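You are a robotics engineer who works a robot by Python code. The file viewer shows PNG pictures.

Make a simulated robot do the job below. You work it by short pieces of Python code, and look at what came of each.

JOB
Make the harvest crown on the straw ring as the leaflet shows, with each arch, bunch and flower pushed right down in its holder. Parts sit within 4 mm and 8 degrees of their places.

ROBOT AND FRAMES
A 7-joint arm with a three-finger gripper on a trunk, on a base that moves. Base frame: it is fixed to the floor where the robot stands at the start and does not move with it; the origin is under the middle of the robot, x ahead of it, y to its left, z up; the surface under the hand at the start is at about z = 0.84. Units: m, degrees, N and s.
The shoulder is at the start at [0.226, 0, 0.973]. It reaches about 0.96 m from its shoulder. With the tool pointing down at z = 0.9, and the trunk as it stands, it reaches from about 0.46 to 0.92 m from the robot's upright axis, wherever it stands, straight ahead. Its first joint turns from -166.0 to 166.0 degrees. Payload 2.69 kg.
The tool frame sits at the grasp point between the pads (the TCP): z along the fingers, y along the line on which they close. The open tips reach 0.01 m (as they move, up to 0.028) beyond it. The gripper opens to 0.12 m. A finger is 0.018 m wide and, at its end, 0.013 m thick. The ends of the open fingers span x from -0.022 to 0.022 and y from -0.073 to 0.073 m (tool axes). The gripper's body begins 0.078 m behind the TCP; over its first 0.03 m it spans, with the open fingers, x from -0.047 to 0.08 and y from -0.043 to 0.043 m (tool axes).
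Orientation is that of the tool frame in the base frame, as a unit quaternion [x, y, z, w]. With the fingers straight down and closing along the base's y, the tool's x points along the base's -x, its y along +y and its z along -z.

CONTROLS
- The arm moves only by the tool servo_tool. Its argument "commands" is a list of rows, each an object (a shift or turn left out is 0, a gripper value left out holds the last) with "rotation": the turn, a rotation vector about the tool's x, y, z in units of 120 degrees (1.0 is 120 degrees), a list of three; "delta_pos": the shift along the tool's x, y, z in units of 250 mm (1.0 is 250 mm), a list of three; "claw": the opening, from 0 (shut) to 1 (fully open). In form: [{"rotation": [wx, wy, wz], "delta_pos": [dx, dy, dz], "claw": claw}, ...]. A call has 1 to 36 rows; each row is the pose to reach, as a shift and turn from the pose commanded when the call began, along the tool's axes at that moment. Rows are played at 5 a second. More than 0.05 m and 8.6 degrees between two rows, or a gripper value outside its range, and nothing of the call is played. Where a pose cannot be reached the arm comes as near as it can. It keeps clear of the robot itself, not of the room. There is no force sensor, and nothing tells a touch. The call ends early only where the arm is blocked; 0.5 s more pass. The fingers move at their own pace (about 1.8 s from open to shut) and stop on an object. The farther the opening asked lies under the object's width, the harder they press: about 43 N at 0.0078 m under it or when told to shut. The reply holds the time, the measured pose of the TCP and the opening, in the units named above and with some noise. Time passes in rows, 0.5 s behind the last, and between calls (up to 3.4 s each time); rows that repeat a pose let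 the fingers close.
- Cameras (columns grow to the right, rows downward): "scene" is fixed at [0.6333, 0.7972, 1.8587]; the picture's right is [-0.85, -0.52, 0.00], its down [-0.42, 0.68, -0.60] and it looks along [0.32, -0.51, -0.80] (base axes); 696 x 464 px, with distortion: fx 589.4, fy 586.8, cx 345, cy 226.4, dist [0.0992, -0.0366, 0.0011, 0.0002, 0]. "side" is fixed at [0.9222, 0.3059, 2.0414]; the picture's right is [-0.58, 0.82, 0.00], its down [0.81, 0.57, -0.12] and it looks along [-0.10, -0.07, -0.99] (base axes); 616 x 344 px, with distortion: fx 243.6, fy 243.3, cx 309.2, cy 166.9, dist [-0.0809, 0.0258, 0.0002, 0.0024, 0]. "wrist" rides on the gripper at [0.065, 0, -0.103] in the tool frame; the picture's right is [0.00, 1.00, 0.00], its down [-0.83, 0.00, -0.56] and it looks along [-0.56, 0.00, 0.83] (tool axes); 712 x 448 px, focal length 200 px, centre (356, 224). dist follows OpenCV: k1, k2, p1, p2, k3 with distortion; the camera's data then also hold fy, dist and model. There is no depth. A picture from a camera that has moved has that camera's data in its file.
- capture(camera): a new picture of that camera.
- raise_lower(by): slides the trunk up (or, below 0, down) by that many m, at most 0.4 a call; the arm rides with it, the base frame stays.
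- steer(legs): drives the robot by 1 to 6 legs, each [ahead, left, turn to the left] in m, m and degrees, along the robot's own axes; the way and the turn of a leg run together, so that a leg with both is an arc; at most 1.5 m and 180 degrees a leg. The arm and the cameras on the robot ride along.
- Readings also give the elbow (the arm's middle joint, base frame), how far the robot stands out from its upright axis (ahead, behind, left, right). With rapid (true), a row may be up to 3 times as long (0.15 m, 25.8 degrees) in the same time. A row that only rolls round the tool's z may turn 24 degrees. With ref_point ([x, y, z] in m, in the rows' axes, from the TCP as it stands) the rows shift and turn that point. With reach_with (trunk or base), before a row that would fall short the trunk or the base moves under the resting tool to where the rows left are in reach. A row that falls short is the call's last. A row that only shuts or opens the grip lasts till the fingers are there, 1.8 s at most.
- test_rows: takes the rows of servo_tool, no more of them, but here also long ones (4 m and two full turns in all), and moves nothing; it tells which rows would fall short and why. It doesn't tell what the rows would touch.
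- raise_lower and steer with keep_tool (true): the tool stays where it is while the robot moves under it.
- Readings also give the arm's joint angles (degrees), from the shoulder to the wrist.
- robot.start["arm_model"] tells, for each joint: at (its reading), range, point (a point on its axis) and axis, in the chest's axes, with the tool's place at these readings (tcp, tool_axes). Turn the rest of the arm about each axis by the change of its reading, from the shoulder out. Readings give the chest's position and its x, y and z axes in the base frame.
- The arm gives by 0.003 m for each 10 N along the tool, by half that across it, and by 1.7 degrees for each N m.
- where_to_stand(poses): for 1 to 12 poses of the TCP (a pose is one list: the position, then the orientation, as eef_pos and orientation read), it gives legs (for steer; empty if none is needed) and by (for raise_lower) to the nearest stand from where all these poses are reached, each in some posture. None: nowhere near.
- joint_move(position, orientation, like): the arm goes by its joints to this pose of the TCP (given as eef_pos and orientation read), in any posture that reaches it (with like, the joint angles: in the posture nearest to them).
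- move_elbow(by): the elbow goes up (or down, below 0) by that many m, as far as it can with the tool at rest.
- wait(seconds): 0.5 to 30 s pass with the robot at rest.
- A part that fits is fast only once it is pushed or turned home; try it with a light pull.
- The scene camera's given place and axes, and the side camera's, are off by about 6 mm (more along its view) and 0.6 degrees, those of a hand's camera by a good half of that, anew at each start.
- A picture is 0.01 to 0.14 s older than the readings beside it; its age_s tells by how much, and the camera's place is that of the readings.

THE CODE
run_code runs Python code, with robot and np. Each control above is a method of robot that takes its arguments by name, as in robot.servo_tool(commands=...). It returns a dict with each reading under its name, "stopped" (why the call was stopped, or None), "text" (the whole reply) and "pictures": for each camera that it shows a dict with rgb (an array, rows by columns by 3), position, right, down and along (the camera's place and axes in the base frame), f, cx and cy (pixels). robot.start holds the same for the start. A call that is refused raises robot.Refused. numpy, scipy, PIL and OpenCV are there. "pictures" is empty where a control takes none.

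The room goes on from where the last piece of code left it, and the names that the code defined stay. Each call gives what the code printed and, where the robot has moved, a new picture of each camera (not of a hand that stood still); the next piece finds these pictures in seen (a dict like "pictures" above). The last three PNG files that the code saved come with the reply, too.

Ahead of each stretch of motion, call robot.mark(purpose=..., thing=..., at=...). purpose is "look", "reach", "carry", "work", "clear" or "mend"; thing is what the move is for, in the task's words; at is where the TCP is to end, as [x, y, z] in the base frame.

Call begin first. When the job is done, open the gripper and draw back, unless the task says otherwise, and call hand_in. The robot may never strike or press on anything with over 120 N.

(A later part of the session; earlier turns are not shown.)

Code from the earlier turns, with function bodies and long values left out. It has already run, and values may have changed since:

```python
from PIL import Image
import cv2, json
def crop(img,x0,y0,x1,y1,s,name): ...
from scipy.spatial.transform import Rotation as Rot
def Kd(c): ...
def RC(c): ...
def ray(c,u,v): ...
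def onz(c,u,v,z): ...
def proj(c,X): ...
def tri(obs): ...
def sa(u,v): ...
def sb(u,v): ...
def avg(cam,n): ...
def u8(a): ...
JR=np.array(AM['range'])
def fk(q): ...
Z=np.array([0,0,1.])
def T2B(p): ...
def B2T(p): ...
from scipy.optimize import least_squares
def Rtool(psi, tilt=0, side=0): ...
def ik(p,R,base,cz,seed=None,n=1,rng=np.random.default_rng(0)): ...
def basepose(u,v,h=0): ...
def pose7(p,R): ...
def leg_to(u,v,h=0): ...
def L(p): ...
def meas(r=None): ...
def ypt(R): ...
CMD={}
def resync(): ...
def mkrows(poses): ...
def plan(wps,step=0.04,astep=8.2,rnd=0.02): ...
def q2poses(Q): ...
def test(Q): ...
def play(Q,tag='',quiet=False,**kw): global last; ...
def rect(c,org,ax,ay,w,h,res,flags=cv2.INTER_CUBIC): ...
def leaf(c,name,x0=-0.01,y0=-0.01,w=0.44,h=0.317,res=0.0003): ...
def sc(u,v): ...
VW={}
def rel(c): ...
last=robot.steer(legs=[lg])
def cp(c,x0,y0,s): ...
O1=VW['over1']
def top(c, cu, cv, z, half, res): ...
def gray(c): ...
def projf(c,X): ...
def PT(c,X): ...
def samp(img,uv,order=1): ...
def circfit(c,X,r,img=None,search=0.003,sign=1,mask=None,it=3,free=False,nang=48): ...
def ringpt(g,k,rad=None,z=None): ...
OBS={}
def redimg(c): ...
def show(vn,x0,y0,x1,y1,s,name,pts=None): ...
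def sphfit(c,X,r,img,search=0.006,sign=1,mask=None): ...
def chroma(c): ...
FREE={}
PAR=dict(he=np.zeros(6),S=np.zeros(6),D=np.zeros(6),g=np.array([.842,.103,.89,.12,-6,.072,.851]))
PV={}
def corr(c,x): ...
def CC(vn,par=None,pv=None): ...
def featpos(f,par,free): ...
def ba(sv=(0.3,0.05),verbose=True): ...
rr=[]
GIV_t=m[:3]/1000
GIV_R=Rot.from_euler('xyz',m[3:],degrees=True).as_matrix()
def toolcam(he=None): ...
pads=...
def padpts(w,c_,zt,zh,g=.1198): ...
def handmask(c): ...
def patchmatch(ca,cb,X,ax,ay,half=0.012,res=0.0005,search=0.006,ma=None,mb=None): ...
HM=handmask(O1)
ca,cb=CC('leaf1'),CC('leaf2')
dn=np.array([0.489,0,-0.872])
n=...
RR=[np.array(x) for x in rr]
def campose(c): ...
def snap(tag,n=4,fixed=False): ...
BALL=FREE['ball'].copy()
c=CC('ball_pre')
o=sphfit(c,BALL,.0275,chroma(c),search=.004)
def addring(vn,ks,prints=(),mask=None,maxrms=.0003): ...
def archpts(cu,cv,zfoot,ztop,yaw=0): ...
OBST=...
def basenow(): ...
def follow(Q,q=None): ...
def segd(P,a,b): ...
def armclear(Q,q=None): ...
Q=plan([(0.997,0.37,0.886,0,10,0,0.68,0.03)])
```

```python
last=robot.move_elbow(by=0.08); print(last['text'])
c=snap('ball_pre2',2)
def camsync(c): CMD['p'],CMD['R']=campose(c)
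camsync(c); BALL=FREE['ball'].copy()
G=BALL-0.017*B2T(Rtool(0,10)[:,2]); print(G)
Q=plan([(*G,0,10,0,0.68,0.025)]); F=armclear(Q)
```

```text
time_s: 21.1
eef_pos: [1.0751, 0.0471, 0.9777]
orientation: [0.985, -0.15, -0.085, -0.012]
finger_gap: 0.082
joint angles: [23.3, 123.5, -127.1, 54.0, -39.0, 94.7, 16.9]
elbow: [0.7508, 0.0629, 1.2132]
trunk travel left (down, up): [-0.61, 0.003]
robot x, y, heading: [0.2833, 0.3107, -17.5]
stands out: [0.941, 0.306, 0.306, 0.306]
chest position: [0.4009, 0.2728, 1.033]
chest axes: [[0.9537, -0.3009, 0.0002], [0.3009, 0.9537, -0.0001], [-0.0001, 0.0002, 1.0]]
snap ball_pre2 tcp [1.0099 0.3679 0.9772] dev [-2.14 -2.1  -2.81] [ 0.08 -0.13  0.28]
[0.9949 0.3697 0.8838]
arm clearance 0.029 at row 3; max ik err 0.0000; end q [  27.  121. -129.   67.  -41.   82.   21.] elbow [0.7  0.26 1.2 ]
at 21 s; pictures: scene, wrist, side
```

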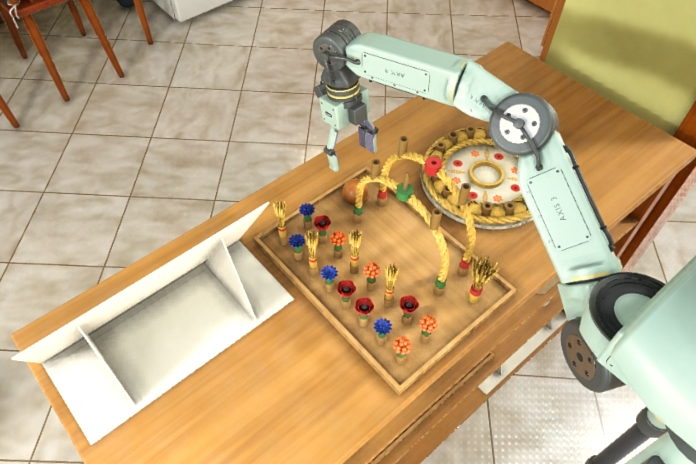

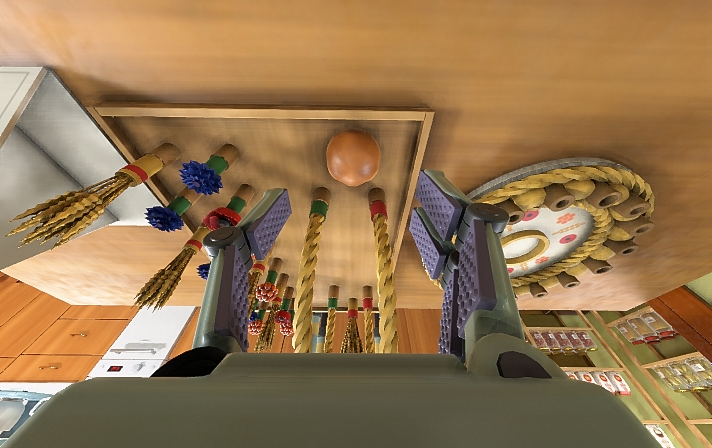

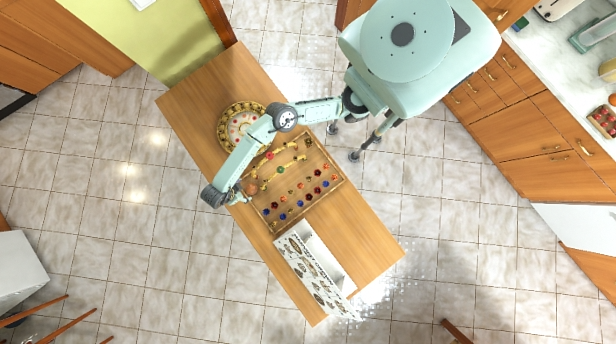

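```python
play(Q,'ball_at'); c=snap('ball_at',4,True)
cc=CC('ball_at'); o=sphfit(cc,BALL,.028,chroma(cc),search=.004); print(o['X'],o['r'],o['rms'])
def hold(claw,n=1):
    psi,t,s=ypt(CMD['R']); psi+=360*round((CMD['psi']-psi)/360)
    return np.tile(np.r_[B2T(CMD['p']),psi,t,s,claw],(n,1))
```

```text
ball_at t 22.3 n 4 uvz [0.9969 0.3715 0.8849] err [2.1 1.8 1.1] ang [-0.3  9.7 -0.1] gap 0.082 q [31.0, 113.8, -114.9, 65.9, -53.3, 88.1, 26.4] el [0.71 0.24 1.16] cz 1.0335
snap ball_at tcp [0.9961 0.3704 0.8841] dev [1.19 0.72 0.28] [-0.11 -0.19 -0.3 ]
[0.9909 0.3692 0.8678] 0.028816101558302654 0.0005085125337592681
at 22 s; pictures: scene, wrist, side
```

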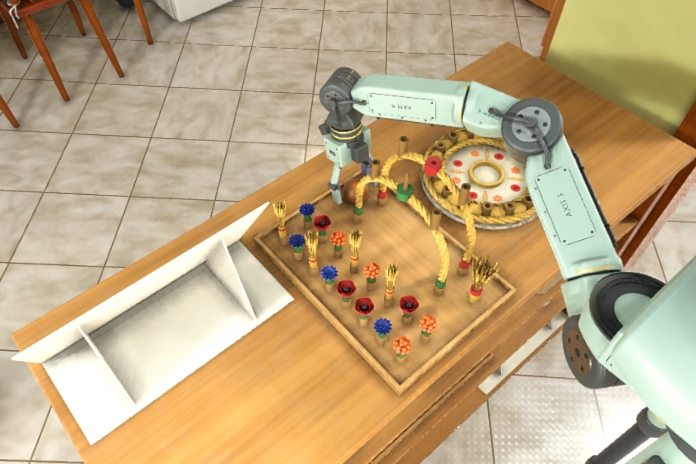

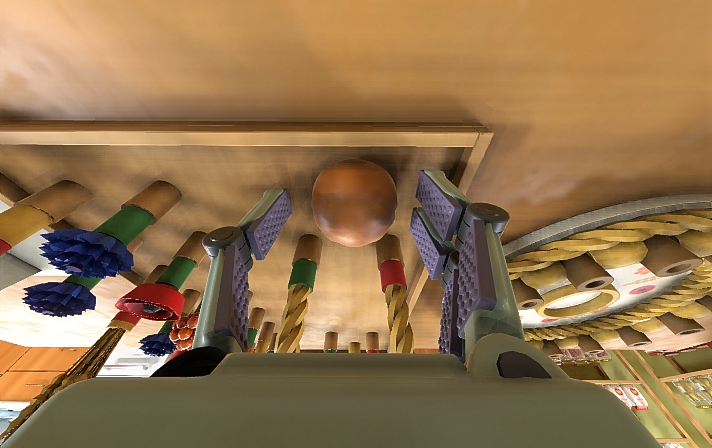

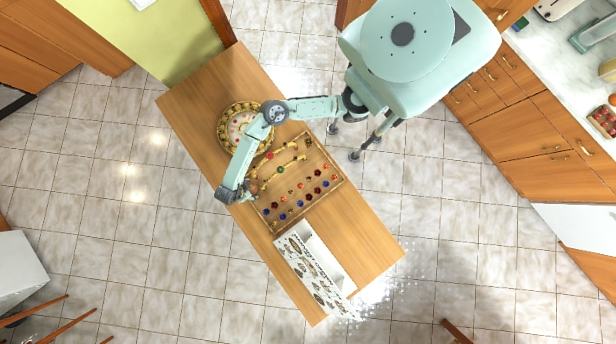

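```python
play(hold(0.43),'ball_grip'); c=snap('ball_grip',4)
cc=CC('ball_grip'); o=sphfit(cc,BALL,.028,chroma(cc),search=.004); print(o['X'],o['r'],o['rms'])
crop(u8(VW['ball_at']['S']['rgb']),290,55,430,225,6,'a.png')
if 0.05<last['finger_gap']<0.06:
    g=PAR['g']; robot.mark(purpose='carry',thing='ball',at=L(T2B([g[0]+.003,g[1],0.903])))
    Q=plan([(1.008,0.368,0.97,0,10,0),(1.005,0.34,1.01,0,10,0),(0.98,0.22,1.02,0,10,0),(0.88,0.12,0.99,0,10,0),(g[0]+.008,g[1],0.945,0,10,0,None,0.025)])
    F=armclear(Q); play(Q,'ball_over'); c=snap('ball_over',6,True)
```

```text
ball_grip t 23.6 n 1 uvz [0.9971 0.3715 0.8849] err [2.2 1.8 1.1] ang [-0.3  9.7 -0.1] gap 0.0566 q [31.0, 113.9, -114.9, 65.9, -53.2, 88.1, 26.4] el [0.71 0.24 1.16] cz 1.0334
snap ball_grip tcp [0.9962 0.3704 0.884 ] dev [1.31 0.66 0.19] [-0.12 -0.19 -0.3 ]
[0.9912 0.3699 0.8676] 0.02892211973531989 0.0006923149554372893
arm clearance 0.047 at row 0; max ik err 0.0000; end q [  72.  123. -106.   85.  -54.   90.    5.] elbow [0.53 0.1  1.22]
ball_over t 26.7 n 13 uvz [0.8481 0.1063 0.9468] err [0.6 2.9 1.8] ang [-0.2 10.3 -0.2] gap 0.0566 q [73.6, 113.4, -93.9, 84.8, -64.6, 98.5, 10.5] el [0.53 0.07 1.18] cz 1.0332
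snap ball_over tcp [0.8483 0.1055 0.9457] dev [0.71 2.1  0.68] [-0.11  0.21 -0.24]
at 27 s; pictures: scene, wrist, side, a.png
```

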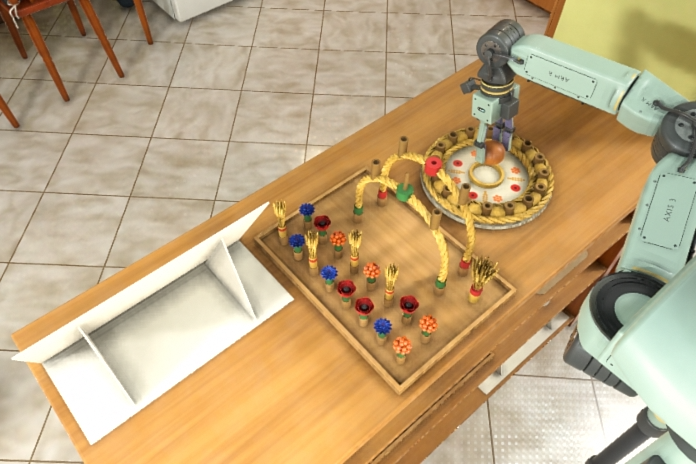

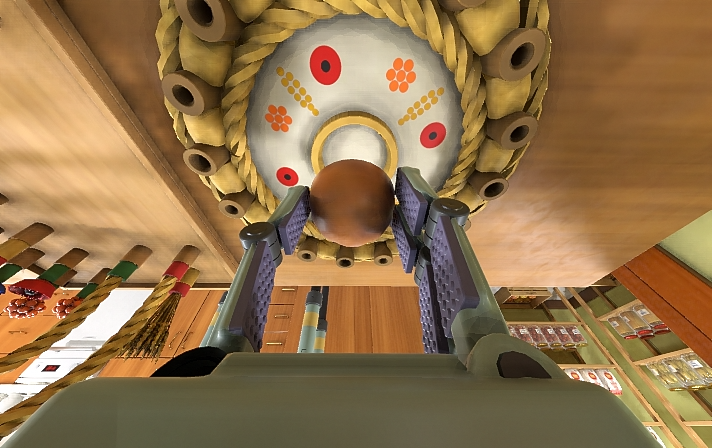

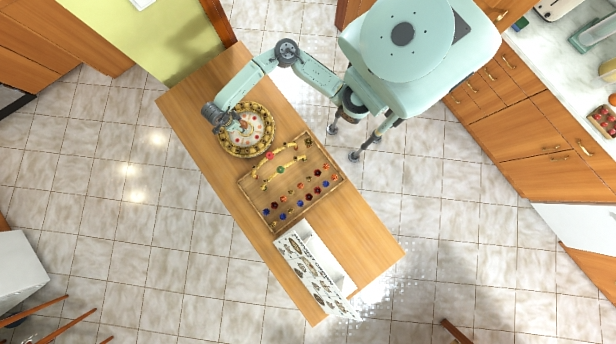

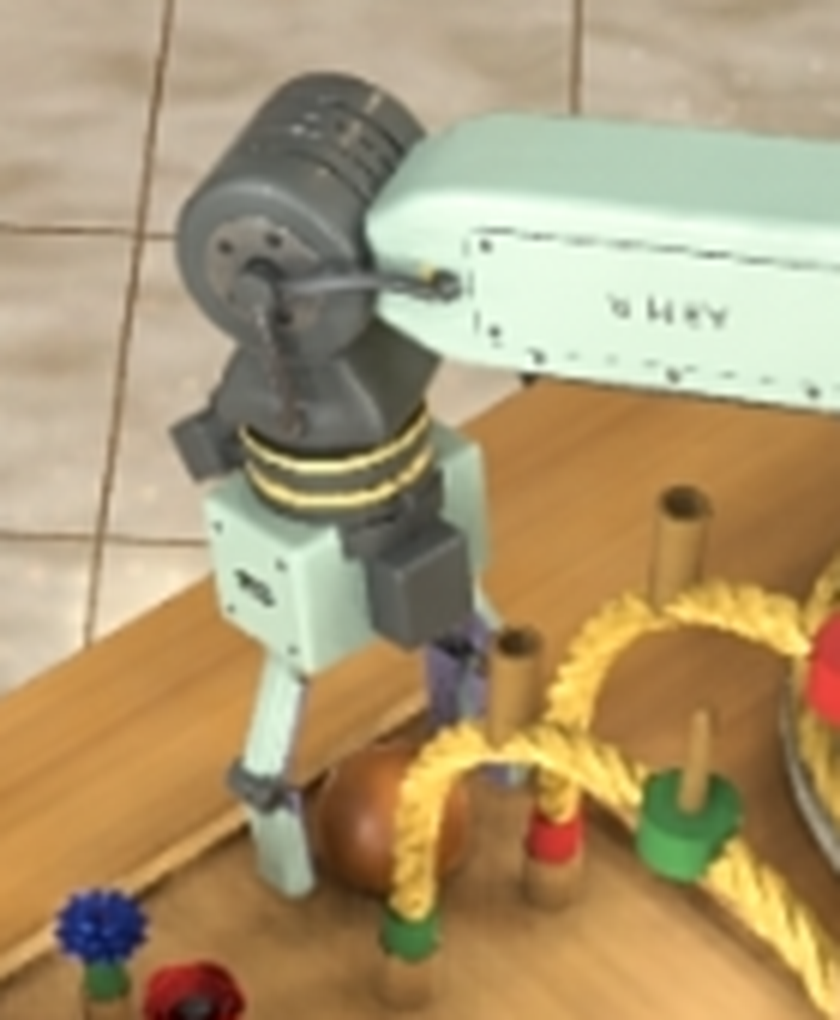

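```python
addring('ball_over',[2,3,4,5,7,8,9,11,12,13],[1,5,13]); addring('ball_at',[1,0,15,14,13]); 
cc=CC('ball_at'); OBS[('ball_at','ball')]=sphfit(cc,BALL,.028,chroma(cc),search=.004)['uv']
ba(sv=(.2,.04)); print(FREE['ball'])
cc=CC('ball_over'); g=PAR['g']
Image.fromarray(u8(np.hstack([top(cc,g[0],g[1],g[6]+.01,.05,.0002),top(CC('over1'),g[0],g[1],g[6]+.01,.05,.0002),top(CC('start'),g[0],g[1],g[6]+.01,.05,.0002)]))).save('a.png')
crop(u8(cc['rgb']),270,100,450,280,6,'b.png')
```

```text
ball_over  2(1.3,-0.0 r5.6) 3(1.6,-0.4 r5.8) 4(1.9,-0.3 r7.6) 5(2.3,-0.1 r5.7) 7(2.7,0.5 r5.5) 8(2.8,0.7 r7.4) 9(2.8,0.7 r5.5) 11X(1.1,0.2 r4.4) 12(2.1,1.1 r7.6) 13(1.7,1.1 r5.7) p1(1.5,0.3) p5(2.2,0.2) p13(1.8,0.8)
ball_at  1(-2.7,-3.0 r6.0) 0X(2.6,-2.0 r6.1) 15X(-5.7,-2.0 r8.9) 14X(-0.5,-2.0 r4.5) 13X(1.5,-2.1 r5.6)
cost 63.259736942575884 382
he [ 3.01  2.03  3.28  0.04  0.07 -0.25] [0.3  0.81 0.89 0.04 0.04 0.04]
S [-2.2  -1.27 -2.7   0.14  0.47 -0.16] D [  1.5    1.53 -13.22   0.05  -0.04  -0.11]
g [ 0.84    0.1041  0.8916  0.12   -5.6079  0.071   0.8569] [0.25 0.24 1.16 0.11 0.05 0.1  1.17]
D 5 rms 0.09 worst ball 0.18 []
S 21 rms 0.1 worst ball 0.3 []
ball_at 2 rms 0.28 worst h1 0.45 [-0.24 -0.67 -0.12  0.06 -0.01 -0.07]
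ball_over 12 rms 0.16 worst h7 0.4 [ 0.13  0.63 -0.08 -0.06  0.02 -0.  ]
ball_pre 10 rms 0.08 worst h14 0.16 [-0.21  0.14  0.11 -0.02 -0.06  0.04]
drive 1 rms 0.1 worst ball 0.11 [-0.05 -0.03 -0.05  0.01 -0.03  0.01]
leaf1 35 rms 0.03 worst L32 0.1 [ 0.09 -0.07  0.05  0.01  0.02  0.03]
leaf2 36 rms 0.08 worst ball 0.53 [ 0.02  0.23 -0.1  -0.05 -0.01  0.03]
over1 20 rms 0.15 worst ball 0.63 [ 0.24 -0.28  0.15  0.05  0.03 -0.02]
start 16 rms 0.09 worst h13 0.21 [ 0.05  0.05  0.04  0.    0.03 -0.02]
[0.9916 0.37   0.8671]
at 27 s; pictures: a.png, b.png
```

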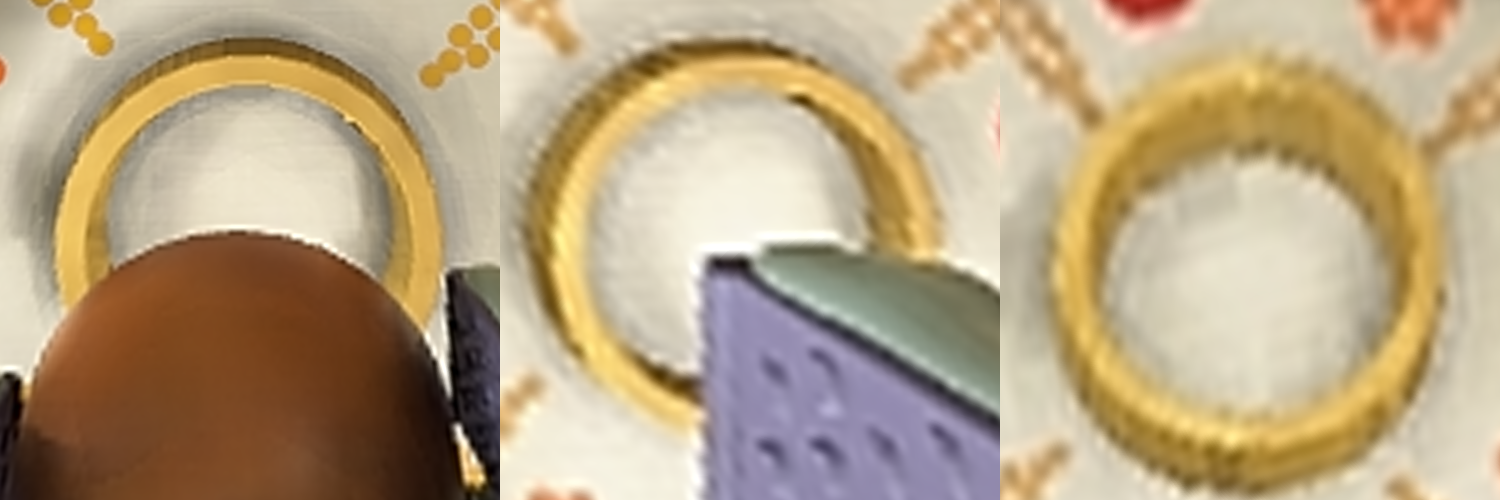

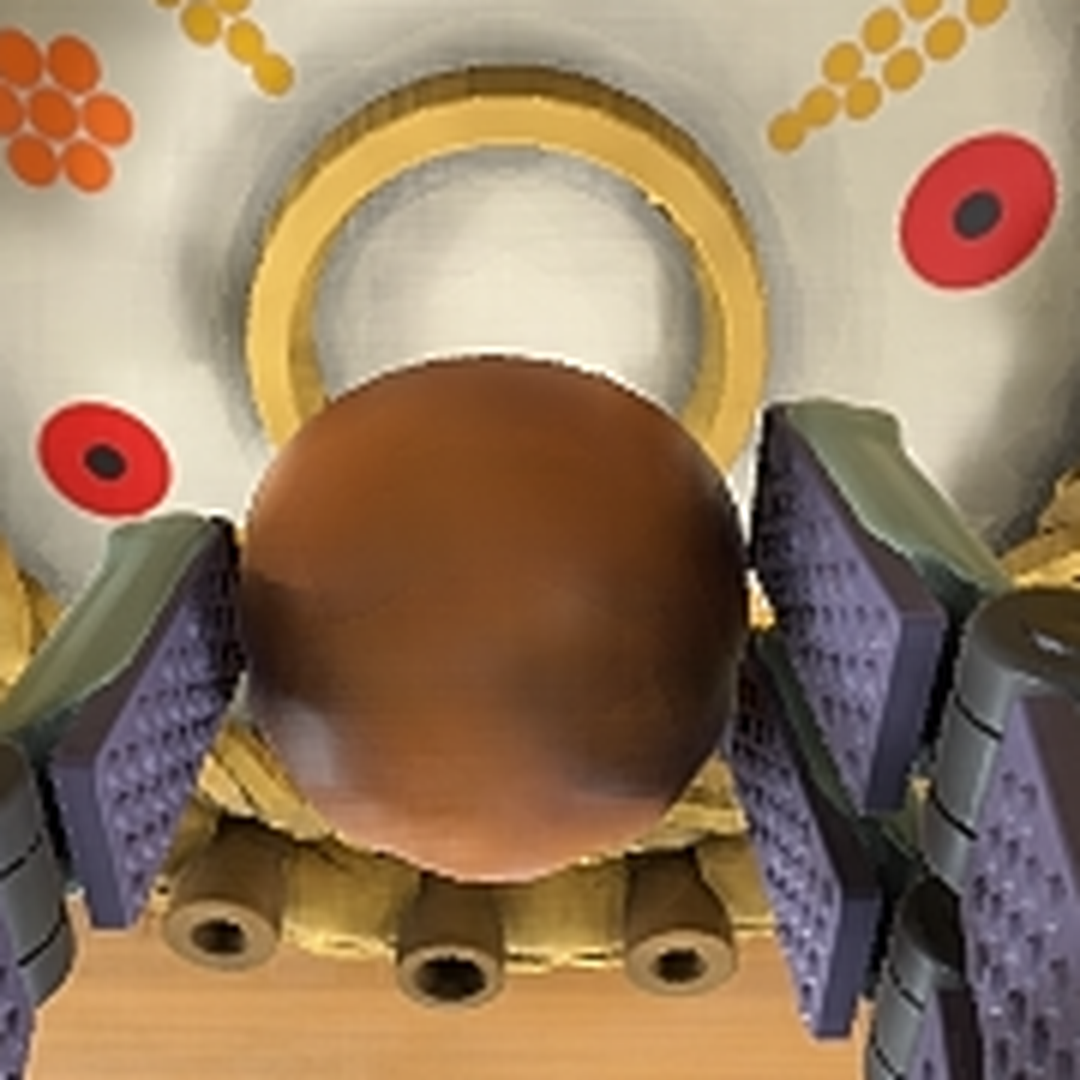

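```python
for k in [k for k in OBS if k[1]=='ball' or k[0]=='ball_at']: del OBS[k]
PAR['in']=np.zeros(4); PAR['b0']=np.zeros(3); PAR['b1']=np.zeros(3)
GRP={'start':'b0','drive':'b1','leaf1':'b1','leaf2':'b1'}
def CC(vn,par=None,pv=None):
    par=par or PAR; pv=PV if pv is None else pv
    if vn in('S','D'): return corr(VW[vn],par[vn])
    c=corr(VW[vn],par['he']+pv.get(vn,np.zeros(6))); i=par['in']; c['f']=c['f']+i[0]; c['cx']=c['cx']-.5+i[1]; c['cy']=c['cy']-.5+i[2]; c['dist']=np.array([i[3]/1000,0,0,0,0])
    if vn in GRP:
        b=par[GRP[vn]]; c['position']=c['position']+np.r_[b[:2]/1000,0]; Rz=Rot.from_euler('z',b[2],degrees=True).as_matrix()
        for k in('right','down','along'): c[k]=Rz@c[k]
    return c
from scipy.sparse import lil_matrix
def ba(sv=(0.3,0.05),verbose=True,pin=(1,.5,.5,2),pb=(1,1,.1),only=None):
    views=sorted({v for v,f in OBS}); wv=[v for v in views if v not in('S','D')]; fr=sorted(f for f in FREE if any(k[1]==f for k in OBS))
    sg=np.array([1e3,1e3,1e3,1e3,1,1e3,1e3]); N0=35
    x0=np.r_[PAR['he'],PAR['S'],PAR['D'],PAR['g']*sg,PAR['in'],PAR['b0'],PAR['b1'],np.concatenate([PV.get(v,np.zeros(6)) for v in wv]),np.concatenate([np.array(FREE[f])*1e3 for f in fr])]
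    byv={v:[f for (vv,f) in OBS if vv==v] for v in views}; uvs={v:np.array([OBS[(v,f)] for f in byv[v]]) for v in views}
    def un(x):
        par=dict(he=x[:6],S=x[6:12],D=x[12:18],g=x[18:25]/sg,b0=x[29:32],b1=x[32:35]); par['in']=x[25:29]; pv={v:x[N0+6*i:N0+6+6*i] for i,v in enumerate(wv)}; o=N0+6*len(wv)
        return par,pv,{f:x[o+3*i:o+3+3*i]/1e3 for i,f in enumerate(fr)}
    def res(x,sep=False):
        par,pv,free=un(x); out={}
        for v in views: out[v]=(PT(CC(v,par,pv),np.array([featpos(f,par,free) for f in byv[v]]))-uvs[v])
        if sep: return out
        e=np.concatenate([o.ravel()/0.15 for o in out.values()]); e=np.sign(e)*np.sqrt(8*(np.sqrt(1+e*e/4)-1))
        return np.r_[e,par['he']/[3,3,3,.35,.35,.35],par['S']/[6,6,10,.6,.6,.6],par['D']/[6,6,10,.6,.6,.6],par['in']/pin,par['b0']/pb,par['b1']/pb,np.concatenate([pv[v]/np.repeat(sv,3) for v in wv])]
    o=least_squares(res,x0,max_nfev=15); par,pv,free=un(o.x); PAR.update(par); PV.update(pv); FREE.update(free)
    sd=np.sqrt(np.diag(np.linalg.pinv(o.jac.T@o.jac)))
    print('cost',round(o.cost,1),len(o.fun),'he',par['he'].round(2),sd[:6].round(2),'in',par['in'].round(2),sd[25:29].round(2)); print('g',par['g'],sd[18:25].round(2))
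    if verbose:
        print('S',par['S'].round(2),'D',par['D'].round(2),'b',par['b0'].round(2),par['b1'].round(2))
        for v,e in res(o.x,True).items():
            if only is None or v in only: print(v,len(e),'rms',np.sqrt((e**2).mean()).round(2),'worst',byv[v][np.abs(e).max(1).argmax()],np.abs(e).max().round(2),pv.get(v,np.zeros(0)).round(2))
    return o
ba(sv=(.3,.05))
# tray floor and table height by plane sweep
def sweep(va,vb,u,v,half,zs):
    ca,cb=CC(va),CC(vb); sc_=[]
    for z in zs:
        a=top(ca,u,v,z,half,.001).mean(2); b=top(cb,u,v,z,half,.001).mean(2)
        a=cv2.GaussianBlur(a,(0,0),1)-cv2.GaussianBlur(a,(0,0),4); b=cv2.GaussianBlur(b,(0,0),1)-cv2.GaussianBlur(b,(0,0),4); sc_.append(np.corrcoef(a.ravel(),b.ravel())[0,1])
    return round(zs[int(np.argmax(sc_))],4),round(max(sc_),2)
zs=np.arange(.825,.865,.0005)
for u,v in [(0.99,0.44),(0.99,0.45),(0.9,0.455),(0.93,0.455),(1.09,0.4),(1.09,0.3),(1.0,0.25)]:
    print(u,v,sweep('ball_pre2','ball_at',u,v,.018,zs),sweep('ball_pre2','over1',u,v,.018,zs))
```

```text
cost 32.8 364 he [ 2.11  1.54  3.99  0.04  0.06 -0.27] [0.69 1.14 1.23 0.08 0.06 0.07] in [ 0.44 -0.15  0.37 -0.09] [0.33 0.17 0.29 0.66]
g [ 0.8399  0.1045  0.8906  0.1199 -5.5594  0.0709  0.856 ] [0.61 0.61 1.59 0.2  0.08 0.14 1.6 ]
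S [-2.04 -1.41 -3.54  0.09  0.44 -0.2 ] D [ 0.02  0.58 -2.96  0.02 -0.1   0.07] b [-0.06  0.07  0.01] [0.   0.   0.04]
D 4 rms 0.03 worst r13 0.07 []
S 20 rms 0.09 worst h7 0.3 []
ball_over 12 rms 0.08 worst h9 0.2 [ 0.23  0.46 -0.11 -0.05  0.02  0.  ]
ball_pre 9 rms 0.08 worst h2 0.2 [-0.32  0.02  0.09 -0.01 -0.03  0.05]
leaf1 35 rms 0.03 worst L32 0.08 [ 0.12 -0.14 -0.07  0.01  0.03  0.02]
leaf2 35 rms 0.03 worst L32 0.11 [-0.12  0.15  0.03 -0.01 -0.04 -0.02]
over1 19 rms 0.08 worst h2 0.21 [ 0.11 -0.47  0.1   0.05  0.02 -0.05]
start 16 rms 0.07 worst h13 0.18 [ 0.01 -0.01  0.    0.01 -0.   -0.  ]
0.99 0.44 (np.float64(0.8415), np.float64(0.43)) (np.float64(0.852), np.float64(0.92))
0.99 0.45 (np.float64(0.853), np.float64(0.52)) (np.float64(0.8515), np.float64(0.92))
0.9 0.455 (np.float64(0.8435), np.float64(0.08)) (np.float64(0.865), np.float64(0.21))
0.93 0.455 (np.float64(0.8615), np.float64(0.1)) (np.float64(0.84), np.float64(0.08))
1.09 0.4 (np.float64(0.857), np.float64(-0.01)) (np.float64(0.844), np.float64(-0.0))
1.09 0.3 (np.float64(0.825), np.float64(0.05)) (np.float64(0.825), np.float64(0.08))
1.0 0.25 (np.float64(0.8255), np.float64(0.43)) (np.float64(0.843), np.float64(0.91))
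at 27 s; pictures: none, as the robot has not moved
```

```python
def virt(c,X,half,n=400,up=np.array([0,0,1.]),halfv=None):
    X=T2B(X); d=X-c['position']; d/=np.linalg.norm(d); rx=np.cross(d,up); rx/=np.linalg.norm(rx); dy=np.cross(d,rx); hv=halfv or half
    return u8(rect(c,X-half*rx-hv*dy,rx,dy,2*half+1e-9,2*hv+1e-9,2*half/n))
B0=np.array([.9916,.370,.867])
Image.fromarray(np.vstack([np.hstack([virt(CC(v),B0,.045) for v in vs]) for vs in (('start','drive','leaf2'),('S','ball_pre','ball_at'))])).save('a.png')
def tc():
    c=toolcam(); i=PAR['in']; c['f']+=i[0]; c['cx']+=-.5+i[1]; c['cy']+=-.5+i[2]; c['dist']=np.array([i[3]/1000,0,0,0,0]); return c
def ony(uv,y):
    o,r=ray(tc(),*uv); return (o+r*(y-o[1])/r[1])*1000
def onx(uv,x):
    o,r=ray(tc(),*uv); return (o+r*(x-o[0])/r[0])*1000
f=cp(None,270,100,6)
print(tc()['position'])
for i,p in enumerate(pads): print('open',i,ony(p,-.0599 if i<4 else .0599).round(1), onx(p,[.009,-.009,.009,-.009,.022,.004,.022,.004,-.004,-.022,-.004,-.022][i]).round(1))
for p,y,x in [((228,522),-1,.009),((95,768),-1,.009),((128,925),-1,-.009),((772,408),1,.022),((905,615),1,.022),((865,812),1,.004),((850,895),1,-.004),((818,1035),1,-.022)]: print(ony(f(*p)[1:],y*.0283).round(1),onx(f(*p)[1:],x).round(1))
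```

```text
[ 0.0608  0.0013 -0.101 ]
open 0 [  8.9 -59.9   2.1] [  9.  -59.8   1.9]
open 1 [ -8.3 -59.9   2.5] [ -9.  -60.5   3.5]
open 2 [ 10.  -59.9 -44.4] [  9.  -61.1 -43.3]
open 3 [ -6.1 -59.9 -44.2] [ -9.  -62.6 -41.7]
open 4 [20.5 59.9  4.8] [22.  57.7  0.9]
open 5 [ 3.5 59.9  4.3] [ 4.  59.4  3.4]
open 6 [ 21.8  59.9 -43.1] [ 22.   59.6 -43.4]
open 7 [  5.1  59.9 -43.5] [  4.   61.  -42.4]
open 8 [-5.8 59.9  4.6] [-4.  58.3  1.7]
open 9 [-22.9  59.9   4.8] [-22.   59.3   3.6]
open 10 [ -3.7  59.9 -43.2] [ -4.   60.2 -42.9]
open 11 [-19.9  59.9 -43.5] [-22.   61.5 -41.9]
[ 10.1 -28.3  16.7] [  9.  -29.   19.4]
[ 11.4 -28.3 -30.3] [  9.  -29.8 -26.8]
[ -3.2 -28.3 -30.7] [ -9.  -31.  -24.3]
[20.9 28.3 22.4] [22.  27.6 19. ]
[ 22.8  28.3 -27.6] [ 22.   28.9 -26. ]
[  6.3  28.3 -27.9] [  4.   29.4 -24.8]
[ -1.4  28.3 -28.5] [ -4.   29.4 -25.5]
[-17.7  28.3 -28.1] [-22.   29.8 -24.1]
at 27 s; pictures: a.png
```

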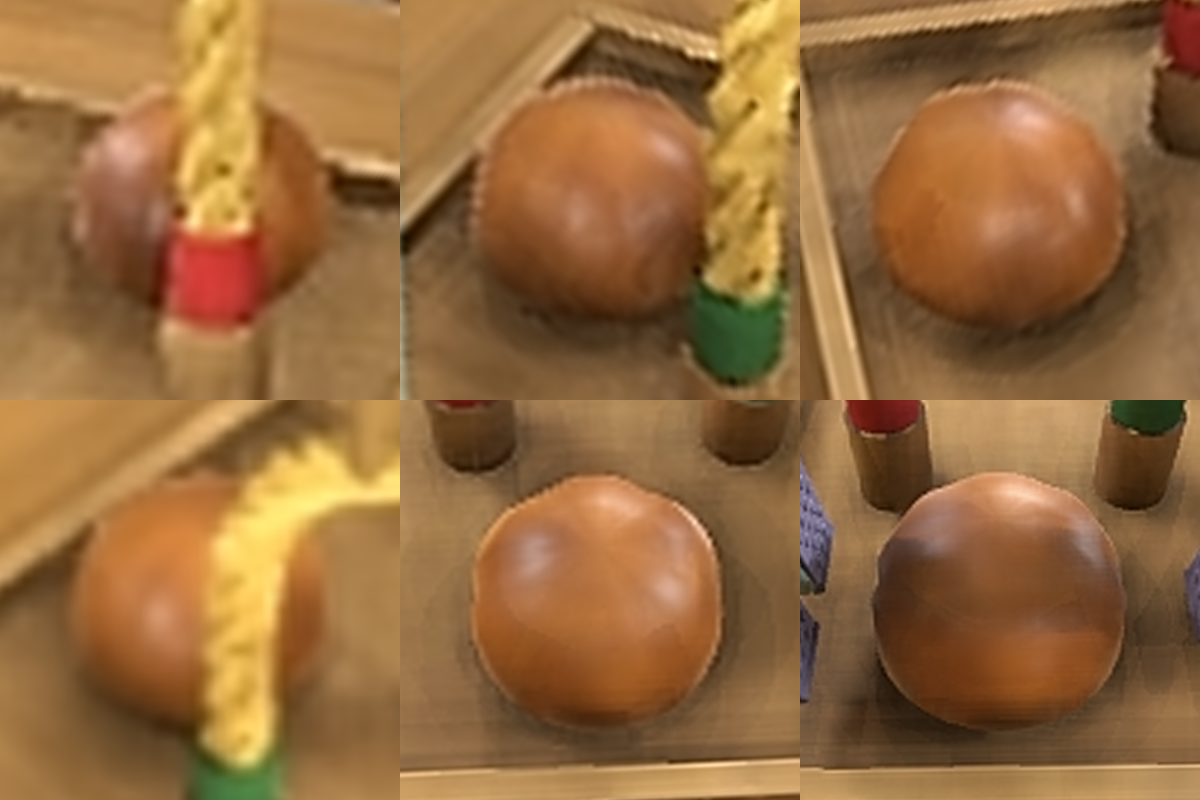

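```python
camsync(VW['ball_over']); g=PAR['g']
Q=plan([(g[0]+.0046,g[1]+.0004,0.905,0,10,0,None,0.02),(g[0]+.0046,g[1]+.0004,0.891,0,10,0,None,0.012)])
play(Q,'ball_down'); c=snap('ball_down',6,True)
addring('ball_down',[3,4,5,11,12,13],[1,5,13])
crop(u8(c['rgb']),250,100,470,290,5,'a.png'); crop(u8(c['S']['rgb']),450,110,530,200,9,'b.png')
```

```text
ball_down t 27.8 n 4 uvz [0.8437 0.1043 0.8922] err [-0.8 -0.6  1.2] ang [-0.1  9.8 -0. ] gap 0.0566 q [74.5, 109.6, -97.0, 88.3, -68.1, 93.6, 11.8] el [0.53 0.06 1.15] cz 1.0333
snap ball_down tcp [0.8447 0.1027 0.8923] dev [ 0.14 -2.24  1.28] [-0.01 -0.21 -0.25]
ball_down  3(-0.1,0.2 r5.9) 4(-0.3,0.2 r7.7) 5(-0.4,0.1 r5.7) 11X(0.8,-2.0 r4.6) 12(-0.6,-0.9 r7.8) 13(-0.4,-1.1 r5.8) p1(0.0,-0.4) p5(-0.1,-0.2) p13(-0.3,-0.7)
at 28 s; pictures: scene, wrist, side, a.png, b.png
```

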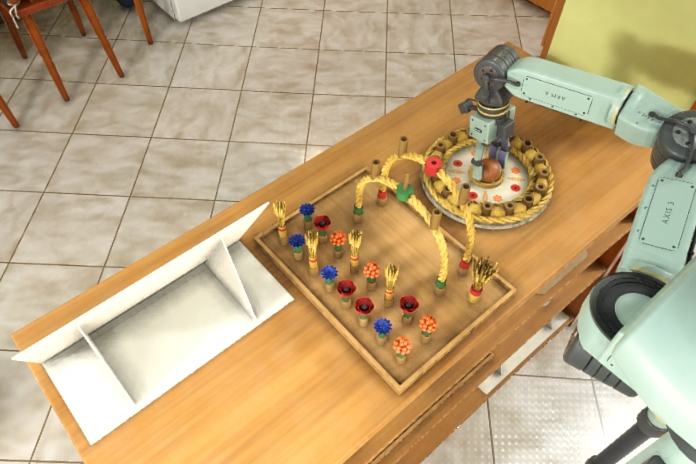

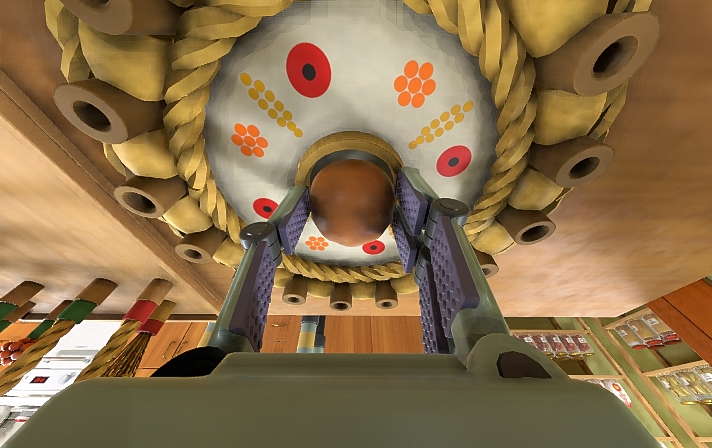

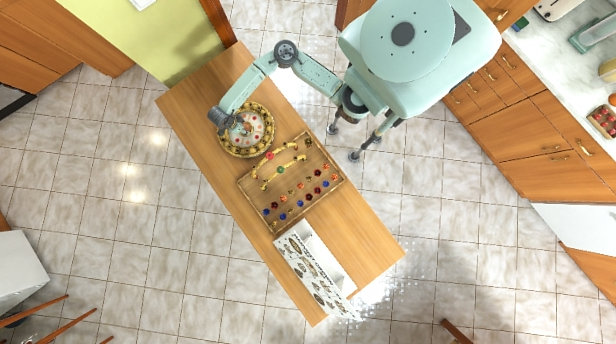

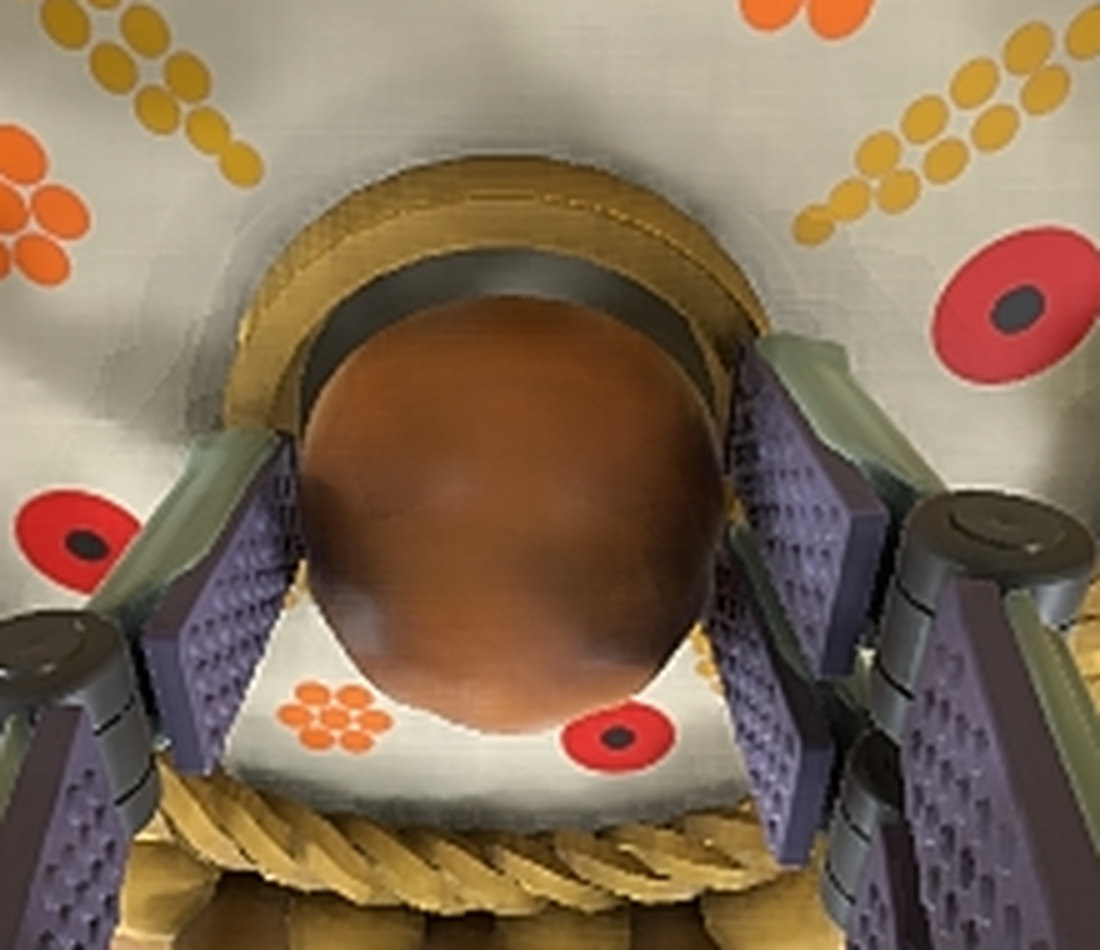

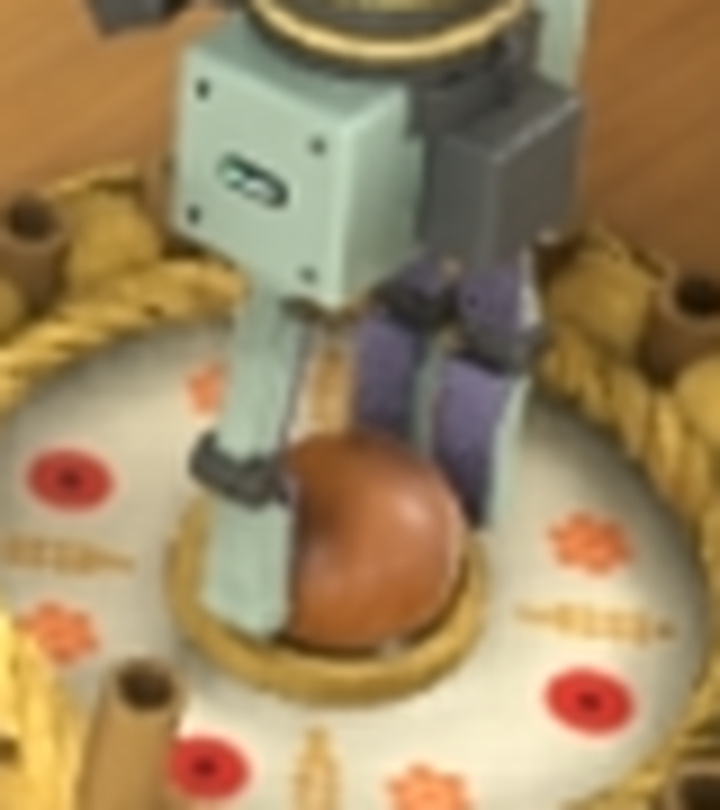

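```python
p=B2T(CMD['p'])
Q=np.array([[p[0],p[1]+.002,p[2]+.0003,0,10,0,.43],[p[0],p[1]+.002,p[2]+.0003,0,10,0,.43]])
play(Q,'ball_ctr'); c=snap('ball_ctr',2)
robot.mark(purpose='clear',thing='ball',at=L(T2B([0.85,0.12,0.99])))
play(hold(0.60),'ball_rel')
Q=plan([(p[0]+.005,p[1]+.002,0.94,0,8,0,0.58,.03),(0.85,0.125,1.02,0,0,0,0.45)])
play(Q,'ball_up'); c=snap('ball_up',6,True)
addring('ball_up',range(16),[1,5,13],maxrms=.00025)
g=PAR['g']; Image.fromarray(u8(np.hstack([top(CC('ball_up'),g[0],g[1],g[6]+.012,.05,.0002),top(corr(c['S'],PAR['S']),g[0],g[1],g[6]+.012,.05,.0002)]))).save('a.png')
```

```text
ball_ctr t 28.4 n 2 uvz [0.8447 0.105  0.8921] err [ 0.1 -1.9  0.8] ang [-0.1  9.9  0.1] gap 0.0566 q [74.4, 109.7, -97.0, 88.4, -67.9, 93.7, 12.0] el [0.53 0.06 1.15] cz 1.0331
snap ball_ctr tcp [0.8439 0.1043 0.8925] dev [-0.63 -2.56  1.22] [ 0.1   0.03 -0.23]
ball_rel t 29.2 n 1 uvz [0.8446 0.1052 0.8921] err [ 0.1 -1.7  0.8] ang [-0.3 10.1  0.1] gap 0.0717 q [74.4, 109.7, -97.0, 88.4, -67.9, 93.7, 12.0] el [0.53 0.06 1.15] cz 1.0332
ball_up t 30.5 n 4 uvz [0.8475 0.1248 1.022 ] err [-2.5 -0.2  2. ] ang [-0.1 -0.3 -0.3] gap 0.0537 q [79.3, 115.6, -81.6, 89.5, -64.6, 97.6, 14.2] el [0.5  0.07 1.19] cz 1.0329
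snap ball_up tcp [0.8489 0.1256 1.0192] dev [-1.11  0.61 -0.77] [-0.15 -0.28 -0.26]
ball_up  0(-0.9,1.4 r7.6) 1(-0.8,1.0 r5.7) 2(-0.5,0.6 r5.7) 3(-0.3,0.5 r5.6) 4(0.3,0.5 r7.4) 5(0.7,0.4 r5.5) 6X(-1.4,0.7 r5.9) 7(1.6,1.0 r5.4) 8(1.9,1.4 r7.3) 9X(1.4,2.1 r5.2) 10X(0.2,-4.1 r6.6) 11(1.7,2.0 r5.0) 12(0.6,3.0 r7.4) 13(-0.0,2.7 r5.6) 14(-0.5,2.5 r5.6) 15(-0.7,1.8 r5.6) p1(-0.2,1.2) p5(0.7,0.8) p13(0.2,2.2)
at 30 s; pictures: scene, wrist, side, a.png
```

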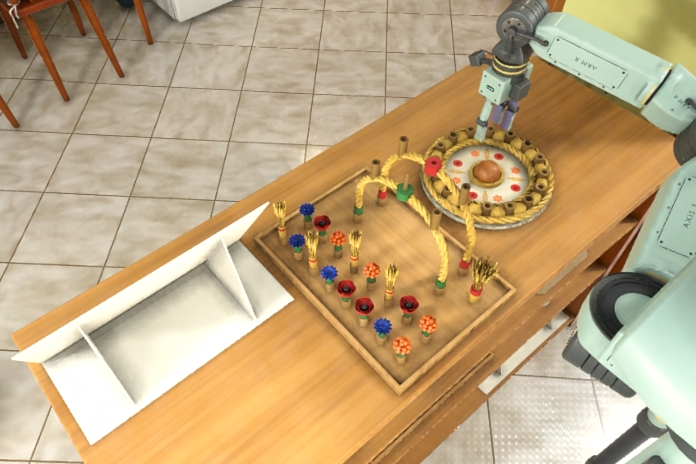

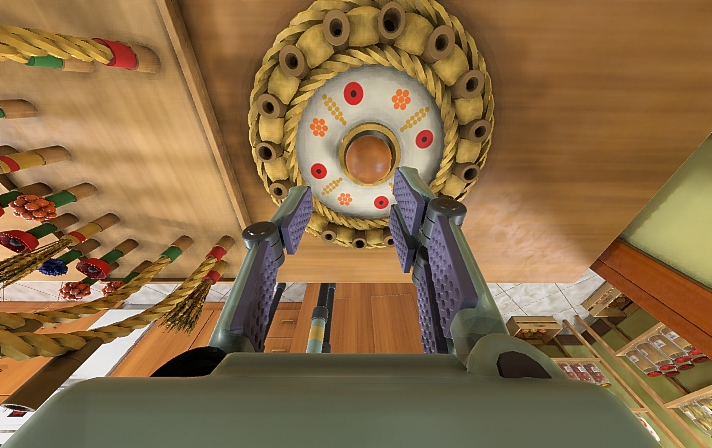

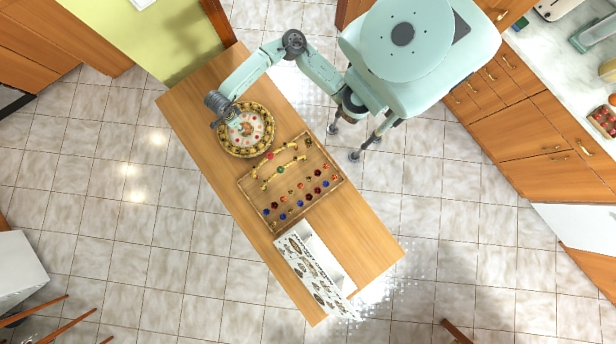

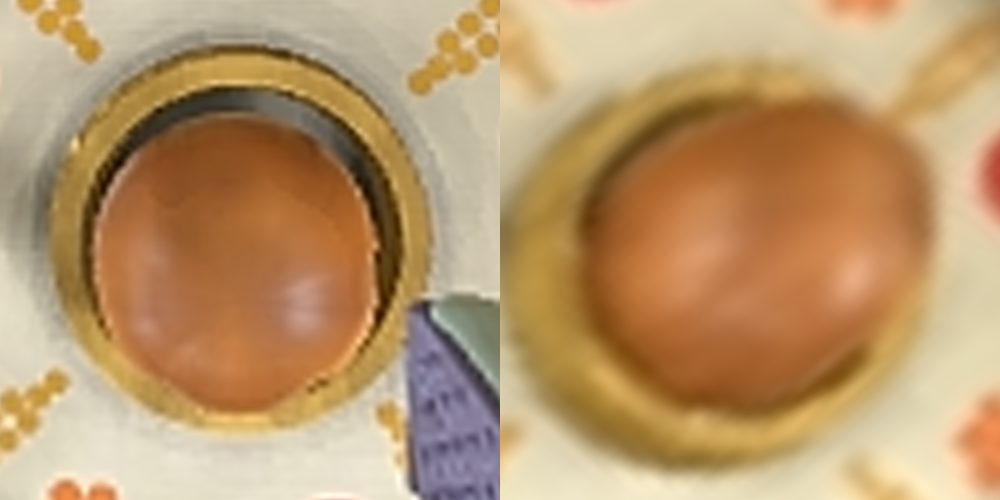

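```python
def T4(p,R): T=np.eye(4); T[:3,:3]=R; T[:3,3]=p; return T
inv=np.linalg.inv
G1=T4(*campose(VW['ball_pre2']))@inv(T4(*VW['ball_pre2']['cmd'])); G2=T4(*campose(VW['ball_over']))@inv(T4(*VW['ball_over']['cmd']))
RAW={'over1':T4(*campose(O1))}
for v in('ball_pre','ball_pre2'): RAW[v]=T4(*VW[v]['cmd'])
for v in('ball_at','ball_grip','ball_over'): RAW[v]=inv(G1)@T4(*VW[v]['cmd'])
for v in('ball_down','ball_ctr','ball_up'): RAW[v]=inv(G1)@inv(G2)@T4(*VW[v]['cmd'])
addring('ball_pre2',[2,1,0,15,14,13,12,11],[1,13]); addring('ball_ctr',[3,4,5,12,13],[1,5,13])
ba(sv=(1.,.1))
def bapose(v):
    c=CC(v); t=tc(); R=RC(c).T@RC(t); return c['position']-R@t['position'],R
for v in RAW:
    s=v.ljust(10)
    for p,R in ([bapose(v)] if v in PV else [])+[campose(VW[v]),meas(VW[v]['rd'])]:
        s+=' | %s %s'%((B2T(p-RAW[v][:3,3])*1000).round(1),B2T(Rot.from_matrix(R@RAW[v][:3,:3].T).as_rotvec(degrees=True)).round(2))
    print(s)
```

```text
ball_pre2  2(0.3,-0.5 r5.6) 1(0.4,-0.4 r5.8) 0(0.6,-0.2 r7.7) 15(0.8,0.1 r5.7) 14(0.8,0.2 r5.7) 13(0.6,0.4 r5.4) 12X(0.8,-0.2 r7.7) 11(1.2,0.3 r5.5) p1(0.9,-0.2) p13(0.9,-0.1)
ball_ctr  3(-0.8,0.2 r5.9) 4(-1.1,0.4 r7.8) 5(-1.5,0.4 r5.7) 12(-1.3,-1.0 r7.8) 13(-1.0,-1.0 r5.8) p1(-0.7,-0.3) p5(-1.1,-0.1) p13(-1.0,-0.7)
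cost 47.0 470 he [ 2.12  1.28  3.33  0.06  0.08 -0.23] [0.93 1.57 1.85 0.08 0.09 0.1 ] in [ 0.36 -0.11  0.08 -0.33] [0.35 0.12 0.28 0.68]
g [ 0.8401  0.1043  0.8911  0.12   -5.5926  0.0709  0.8564] [0.83 0.84 2.31 0.3  0.13 0.18 2.32]
S [-3.31 -1.34 -3.77  0.11  0.49 -0.19] D [ 0.09  0.69 -3.89  0.02 -0.12  0.1 ] b [0.24 0.03 0.  ] [0.   0.   0.01]
D 4 rms 0.03 worst r13 0.07 []
S 20 rms 0.09 worst h7 0.29 []
ball_ctr 8 rms 0.04 worst h5 0.07 [-0.22 -0.52  0.12  0.05 -0.02 -0.03]
ball_down 8 rms 0.03 worst r5 0.08 [-0.32 -0.18  0.52 -0.06  0.   -0.07]
ball_over 12 rms 0.08 worst h2 0.19 [ 0.36  0.8   0.16 -0.01 -0.01 -0.01]
ball_pre 9 rms 0.06 worst h2 0.11 [-0.24  0.02  0.42  0.03 -0.04  0.06]
ball_pre2 9 rms 0.11 worst h13 0.31 [-0.42  0.09  0.38 -0.02 -0.02  0.04]
ball_up 16 rms 0.15 worst h11 0.66 [ 0.77  0.87 -1.99 -0.06  0.1   0.05]
leaf1 35 rms 0.03 worst L32 0.08 [ 0.15 -0.18 -0.13 -0.02  0.03  0.02]
leaf2 35 rms 0.03 worst L32 0.1 [-0.16  0.21  0.07  0.02 -0.03 -0.02]
over1 19 rms 0.07 worst h2 0.19 [ 0.27 -1.15  0.67  0.01  0.01 -0.04]
start 16 rms 0.08 worst h13 0.17 [ 0.03  0.18  0.16  0.05 -0.03 -0.02]
over1      | [ 0.6 -0.3 -1.2] [ 0.01 -0.01  0.04] | [0. 0. 0.] [0. 0. 0.] | [0.5 0.8 0.1] [0.01 0.05 0.02]
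ball_pre   | [-2.7 -2.2 -3.5] [ 0.01 -0.19  0.21] | [-2.4 -2.5 -3.1] [ 0.02 -0.16  0.29] | [-1.6 -0.8 -2.6] [-0.11 -0.15  0.27]
ball_pre2  | [-2.5 -1.6 -3. ] [ 0.07 -0.12  0.24] | [-2.1 -2.1 -2.8] [ 0.08 -0.13  0.28] | [-1.4 -0.3 -2.3] [-0.11 -0.15  0.27]
ball_at    | [-0.1 -1.1 -3. ] [ 0.02 -0.39  0.03] | [-0.7 -1.3 -2.6] [-0.04 -0.33 -0.02] | [ 0.1 -0.2 -1.8] [-0.06 -0.4  -0.03]
ball_grip  | [-0.6 -1.4 -2.7] [-0.04 -0.32 -0.02] | [ 0.2 -0.3 -1.8] [-0.06 -0.4  -0.03]
ball_over  | [-0.8 -1.1 -2.4] [-0.01  0.08  0.05] | [-0.1 -0.8 -2.9] [-0.03  0.08  0.05] | [-0.2 -0.  -1.8] [-0.14  0.17  0.1 ]
ball_down  | [-0.3 -2.7 -2. ] [ 0.01 -0.08 -0.15] | [ 0.  -3.  -1.6] [-0.04 -0.13 -0.21] | [-1.  -1.3 -1.7] [-0.03 -0.17 -0.05]
ball_ctr   | [-0.4 -3.1 -2.2] [ 0.1   0.06 -0.17] | [-0.8 -3.3 -1.7] [ 0.07  0.1  -0.18] | [-0.  -2.7 -2.1] [ 0.06 -0.04 -0.05]
ball_up    | [-0.8 -1.1 -1.5] [-0.29 -0.15 -0.2 ] | [-1.1 -0.1 -3.7] [-0.18 -0.21 -0.21] | [-2.5 -0.9 -0.9] [-0.33 -0.2  -0.09]
at 30 s; pictures: none, as the robot has not moved
```

```python
def side(c,u,v,z0,z1,half=.03,res=.0002,grid=True):
    # picture laid on the vertical plane through the axis that faces the camera
    X=T2B([u,v,z1]); d=X-c['position']; d[2]=0; d/=np.linalg.norm(d); rx=np.cross(d,Z)
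    im=u8(rect(c,X-half*rx,rx,-Z,2*half+1e-9,z1-z0+1e-9,res)).copy()
    if grid:
        for z in np.arange(np.ceil(z0*100),np.floor(z1*100)+1)/100:
            y=int((z1-z)/res); cv2.line(im,(0,y),(12,y),(255,255,255),1); cv2.putText(im,'%d'%round(z*100),(14,y+4),0,.4,(255,255,255),1)
        for x in np.arange(-.02,.021,.01): 
            xx=int((x+half)/res); cv2.line(im,(xx,0),(xx,10),(255,255,255),1); cv2.line(im,(xx,im.shape[0]-10),(xx,im.shape[0]),(255,255,255),1)
    return im
TRAY=dict(b1=(0,0),p1=(1,0),o1=(2,0),w3=(3,0),o2=(4,0),w4=(5,0),p4=(6,0),o3=(7,0),w1=(0,1),b2=(1,1),w2=(2,1),b3=(3,1),p2=(4,1),p3=(5,1),b4=(6,1),o4=(7,1))
TG=np.array([.992,.504,0.,.05,.065])
def traypos(n,tg=None):
    tg=TG if tg is None else tg; i,j=TRAY[n]; a=np.radians(tg[2]); d=np.array([-i*tg[3],j*tg[4]]); return tg[:2]+np.array([[np.cos(a),-np.sin(a)],[np.sin(a),np.cos(a)]])@d
Image.fromarray(np.hstack([side(CC(v),*traypos(n),.83,.99) for v,n in [('ball_at','b1'),('ball_at','p1'),('ball_at','w1'),('ball_pre','w1'),('ball_at','o1')]])).save('a.png')
Image.fromarray(np.hstack([side(CC(v),*traypos(n),.83,.99) for v,n in [('ball_up','o2'),('ball_up','p4'),('ball_over','p4'),('ball_up','w4'),('ball_over','o3')]])).save('b.png')
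```

```text
at 30 s; pictures: a.png, b.png
```

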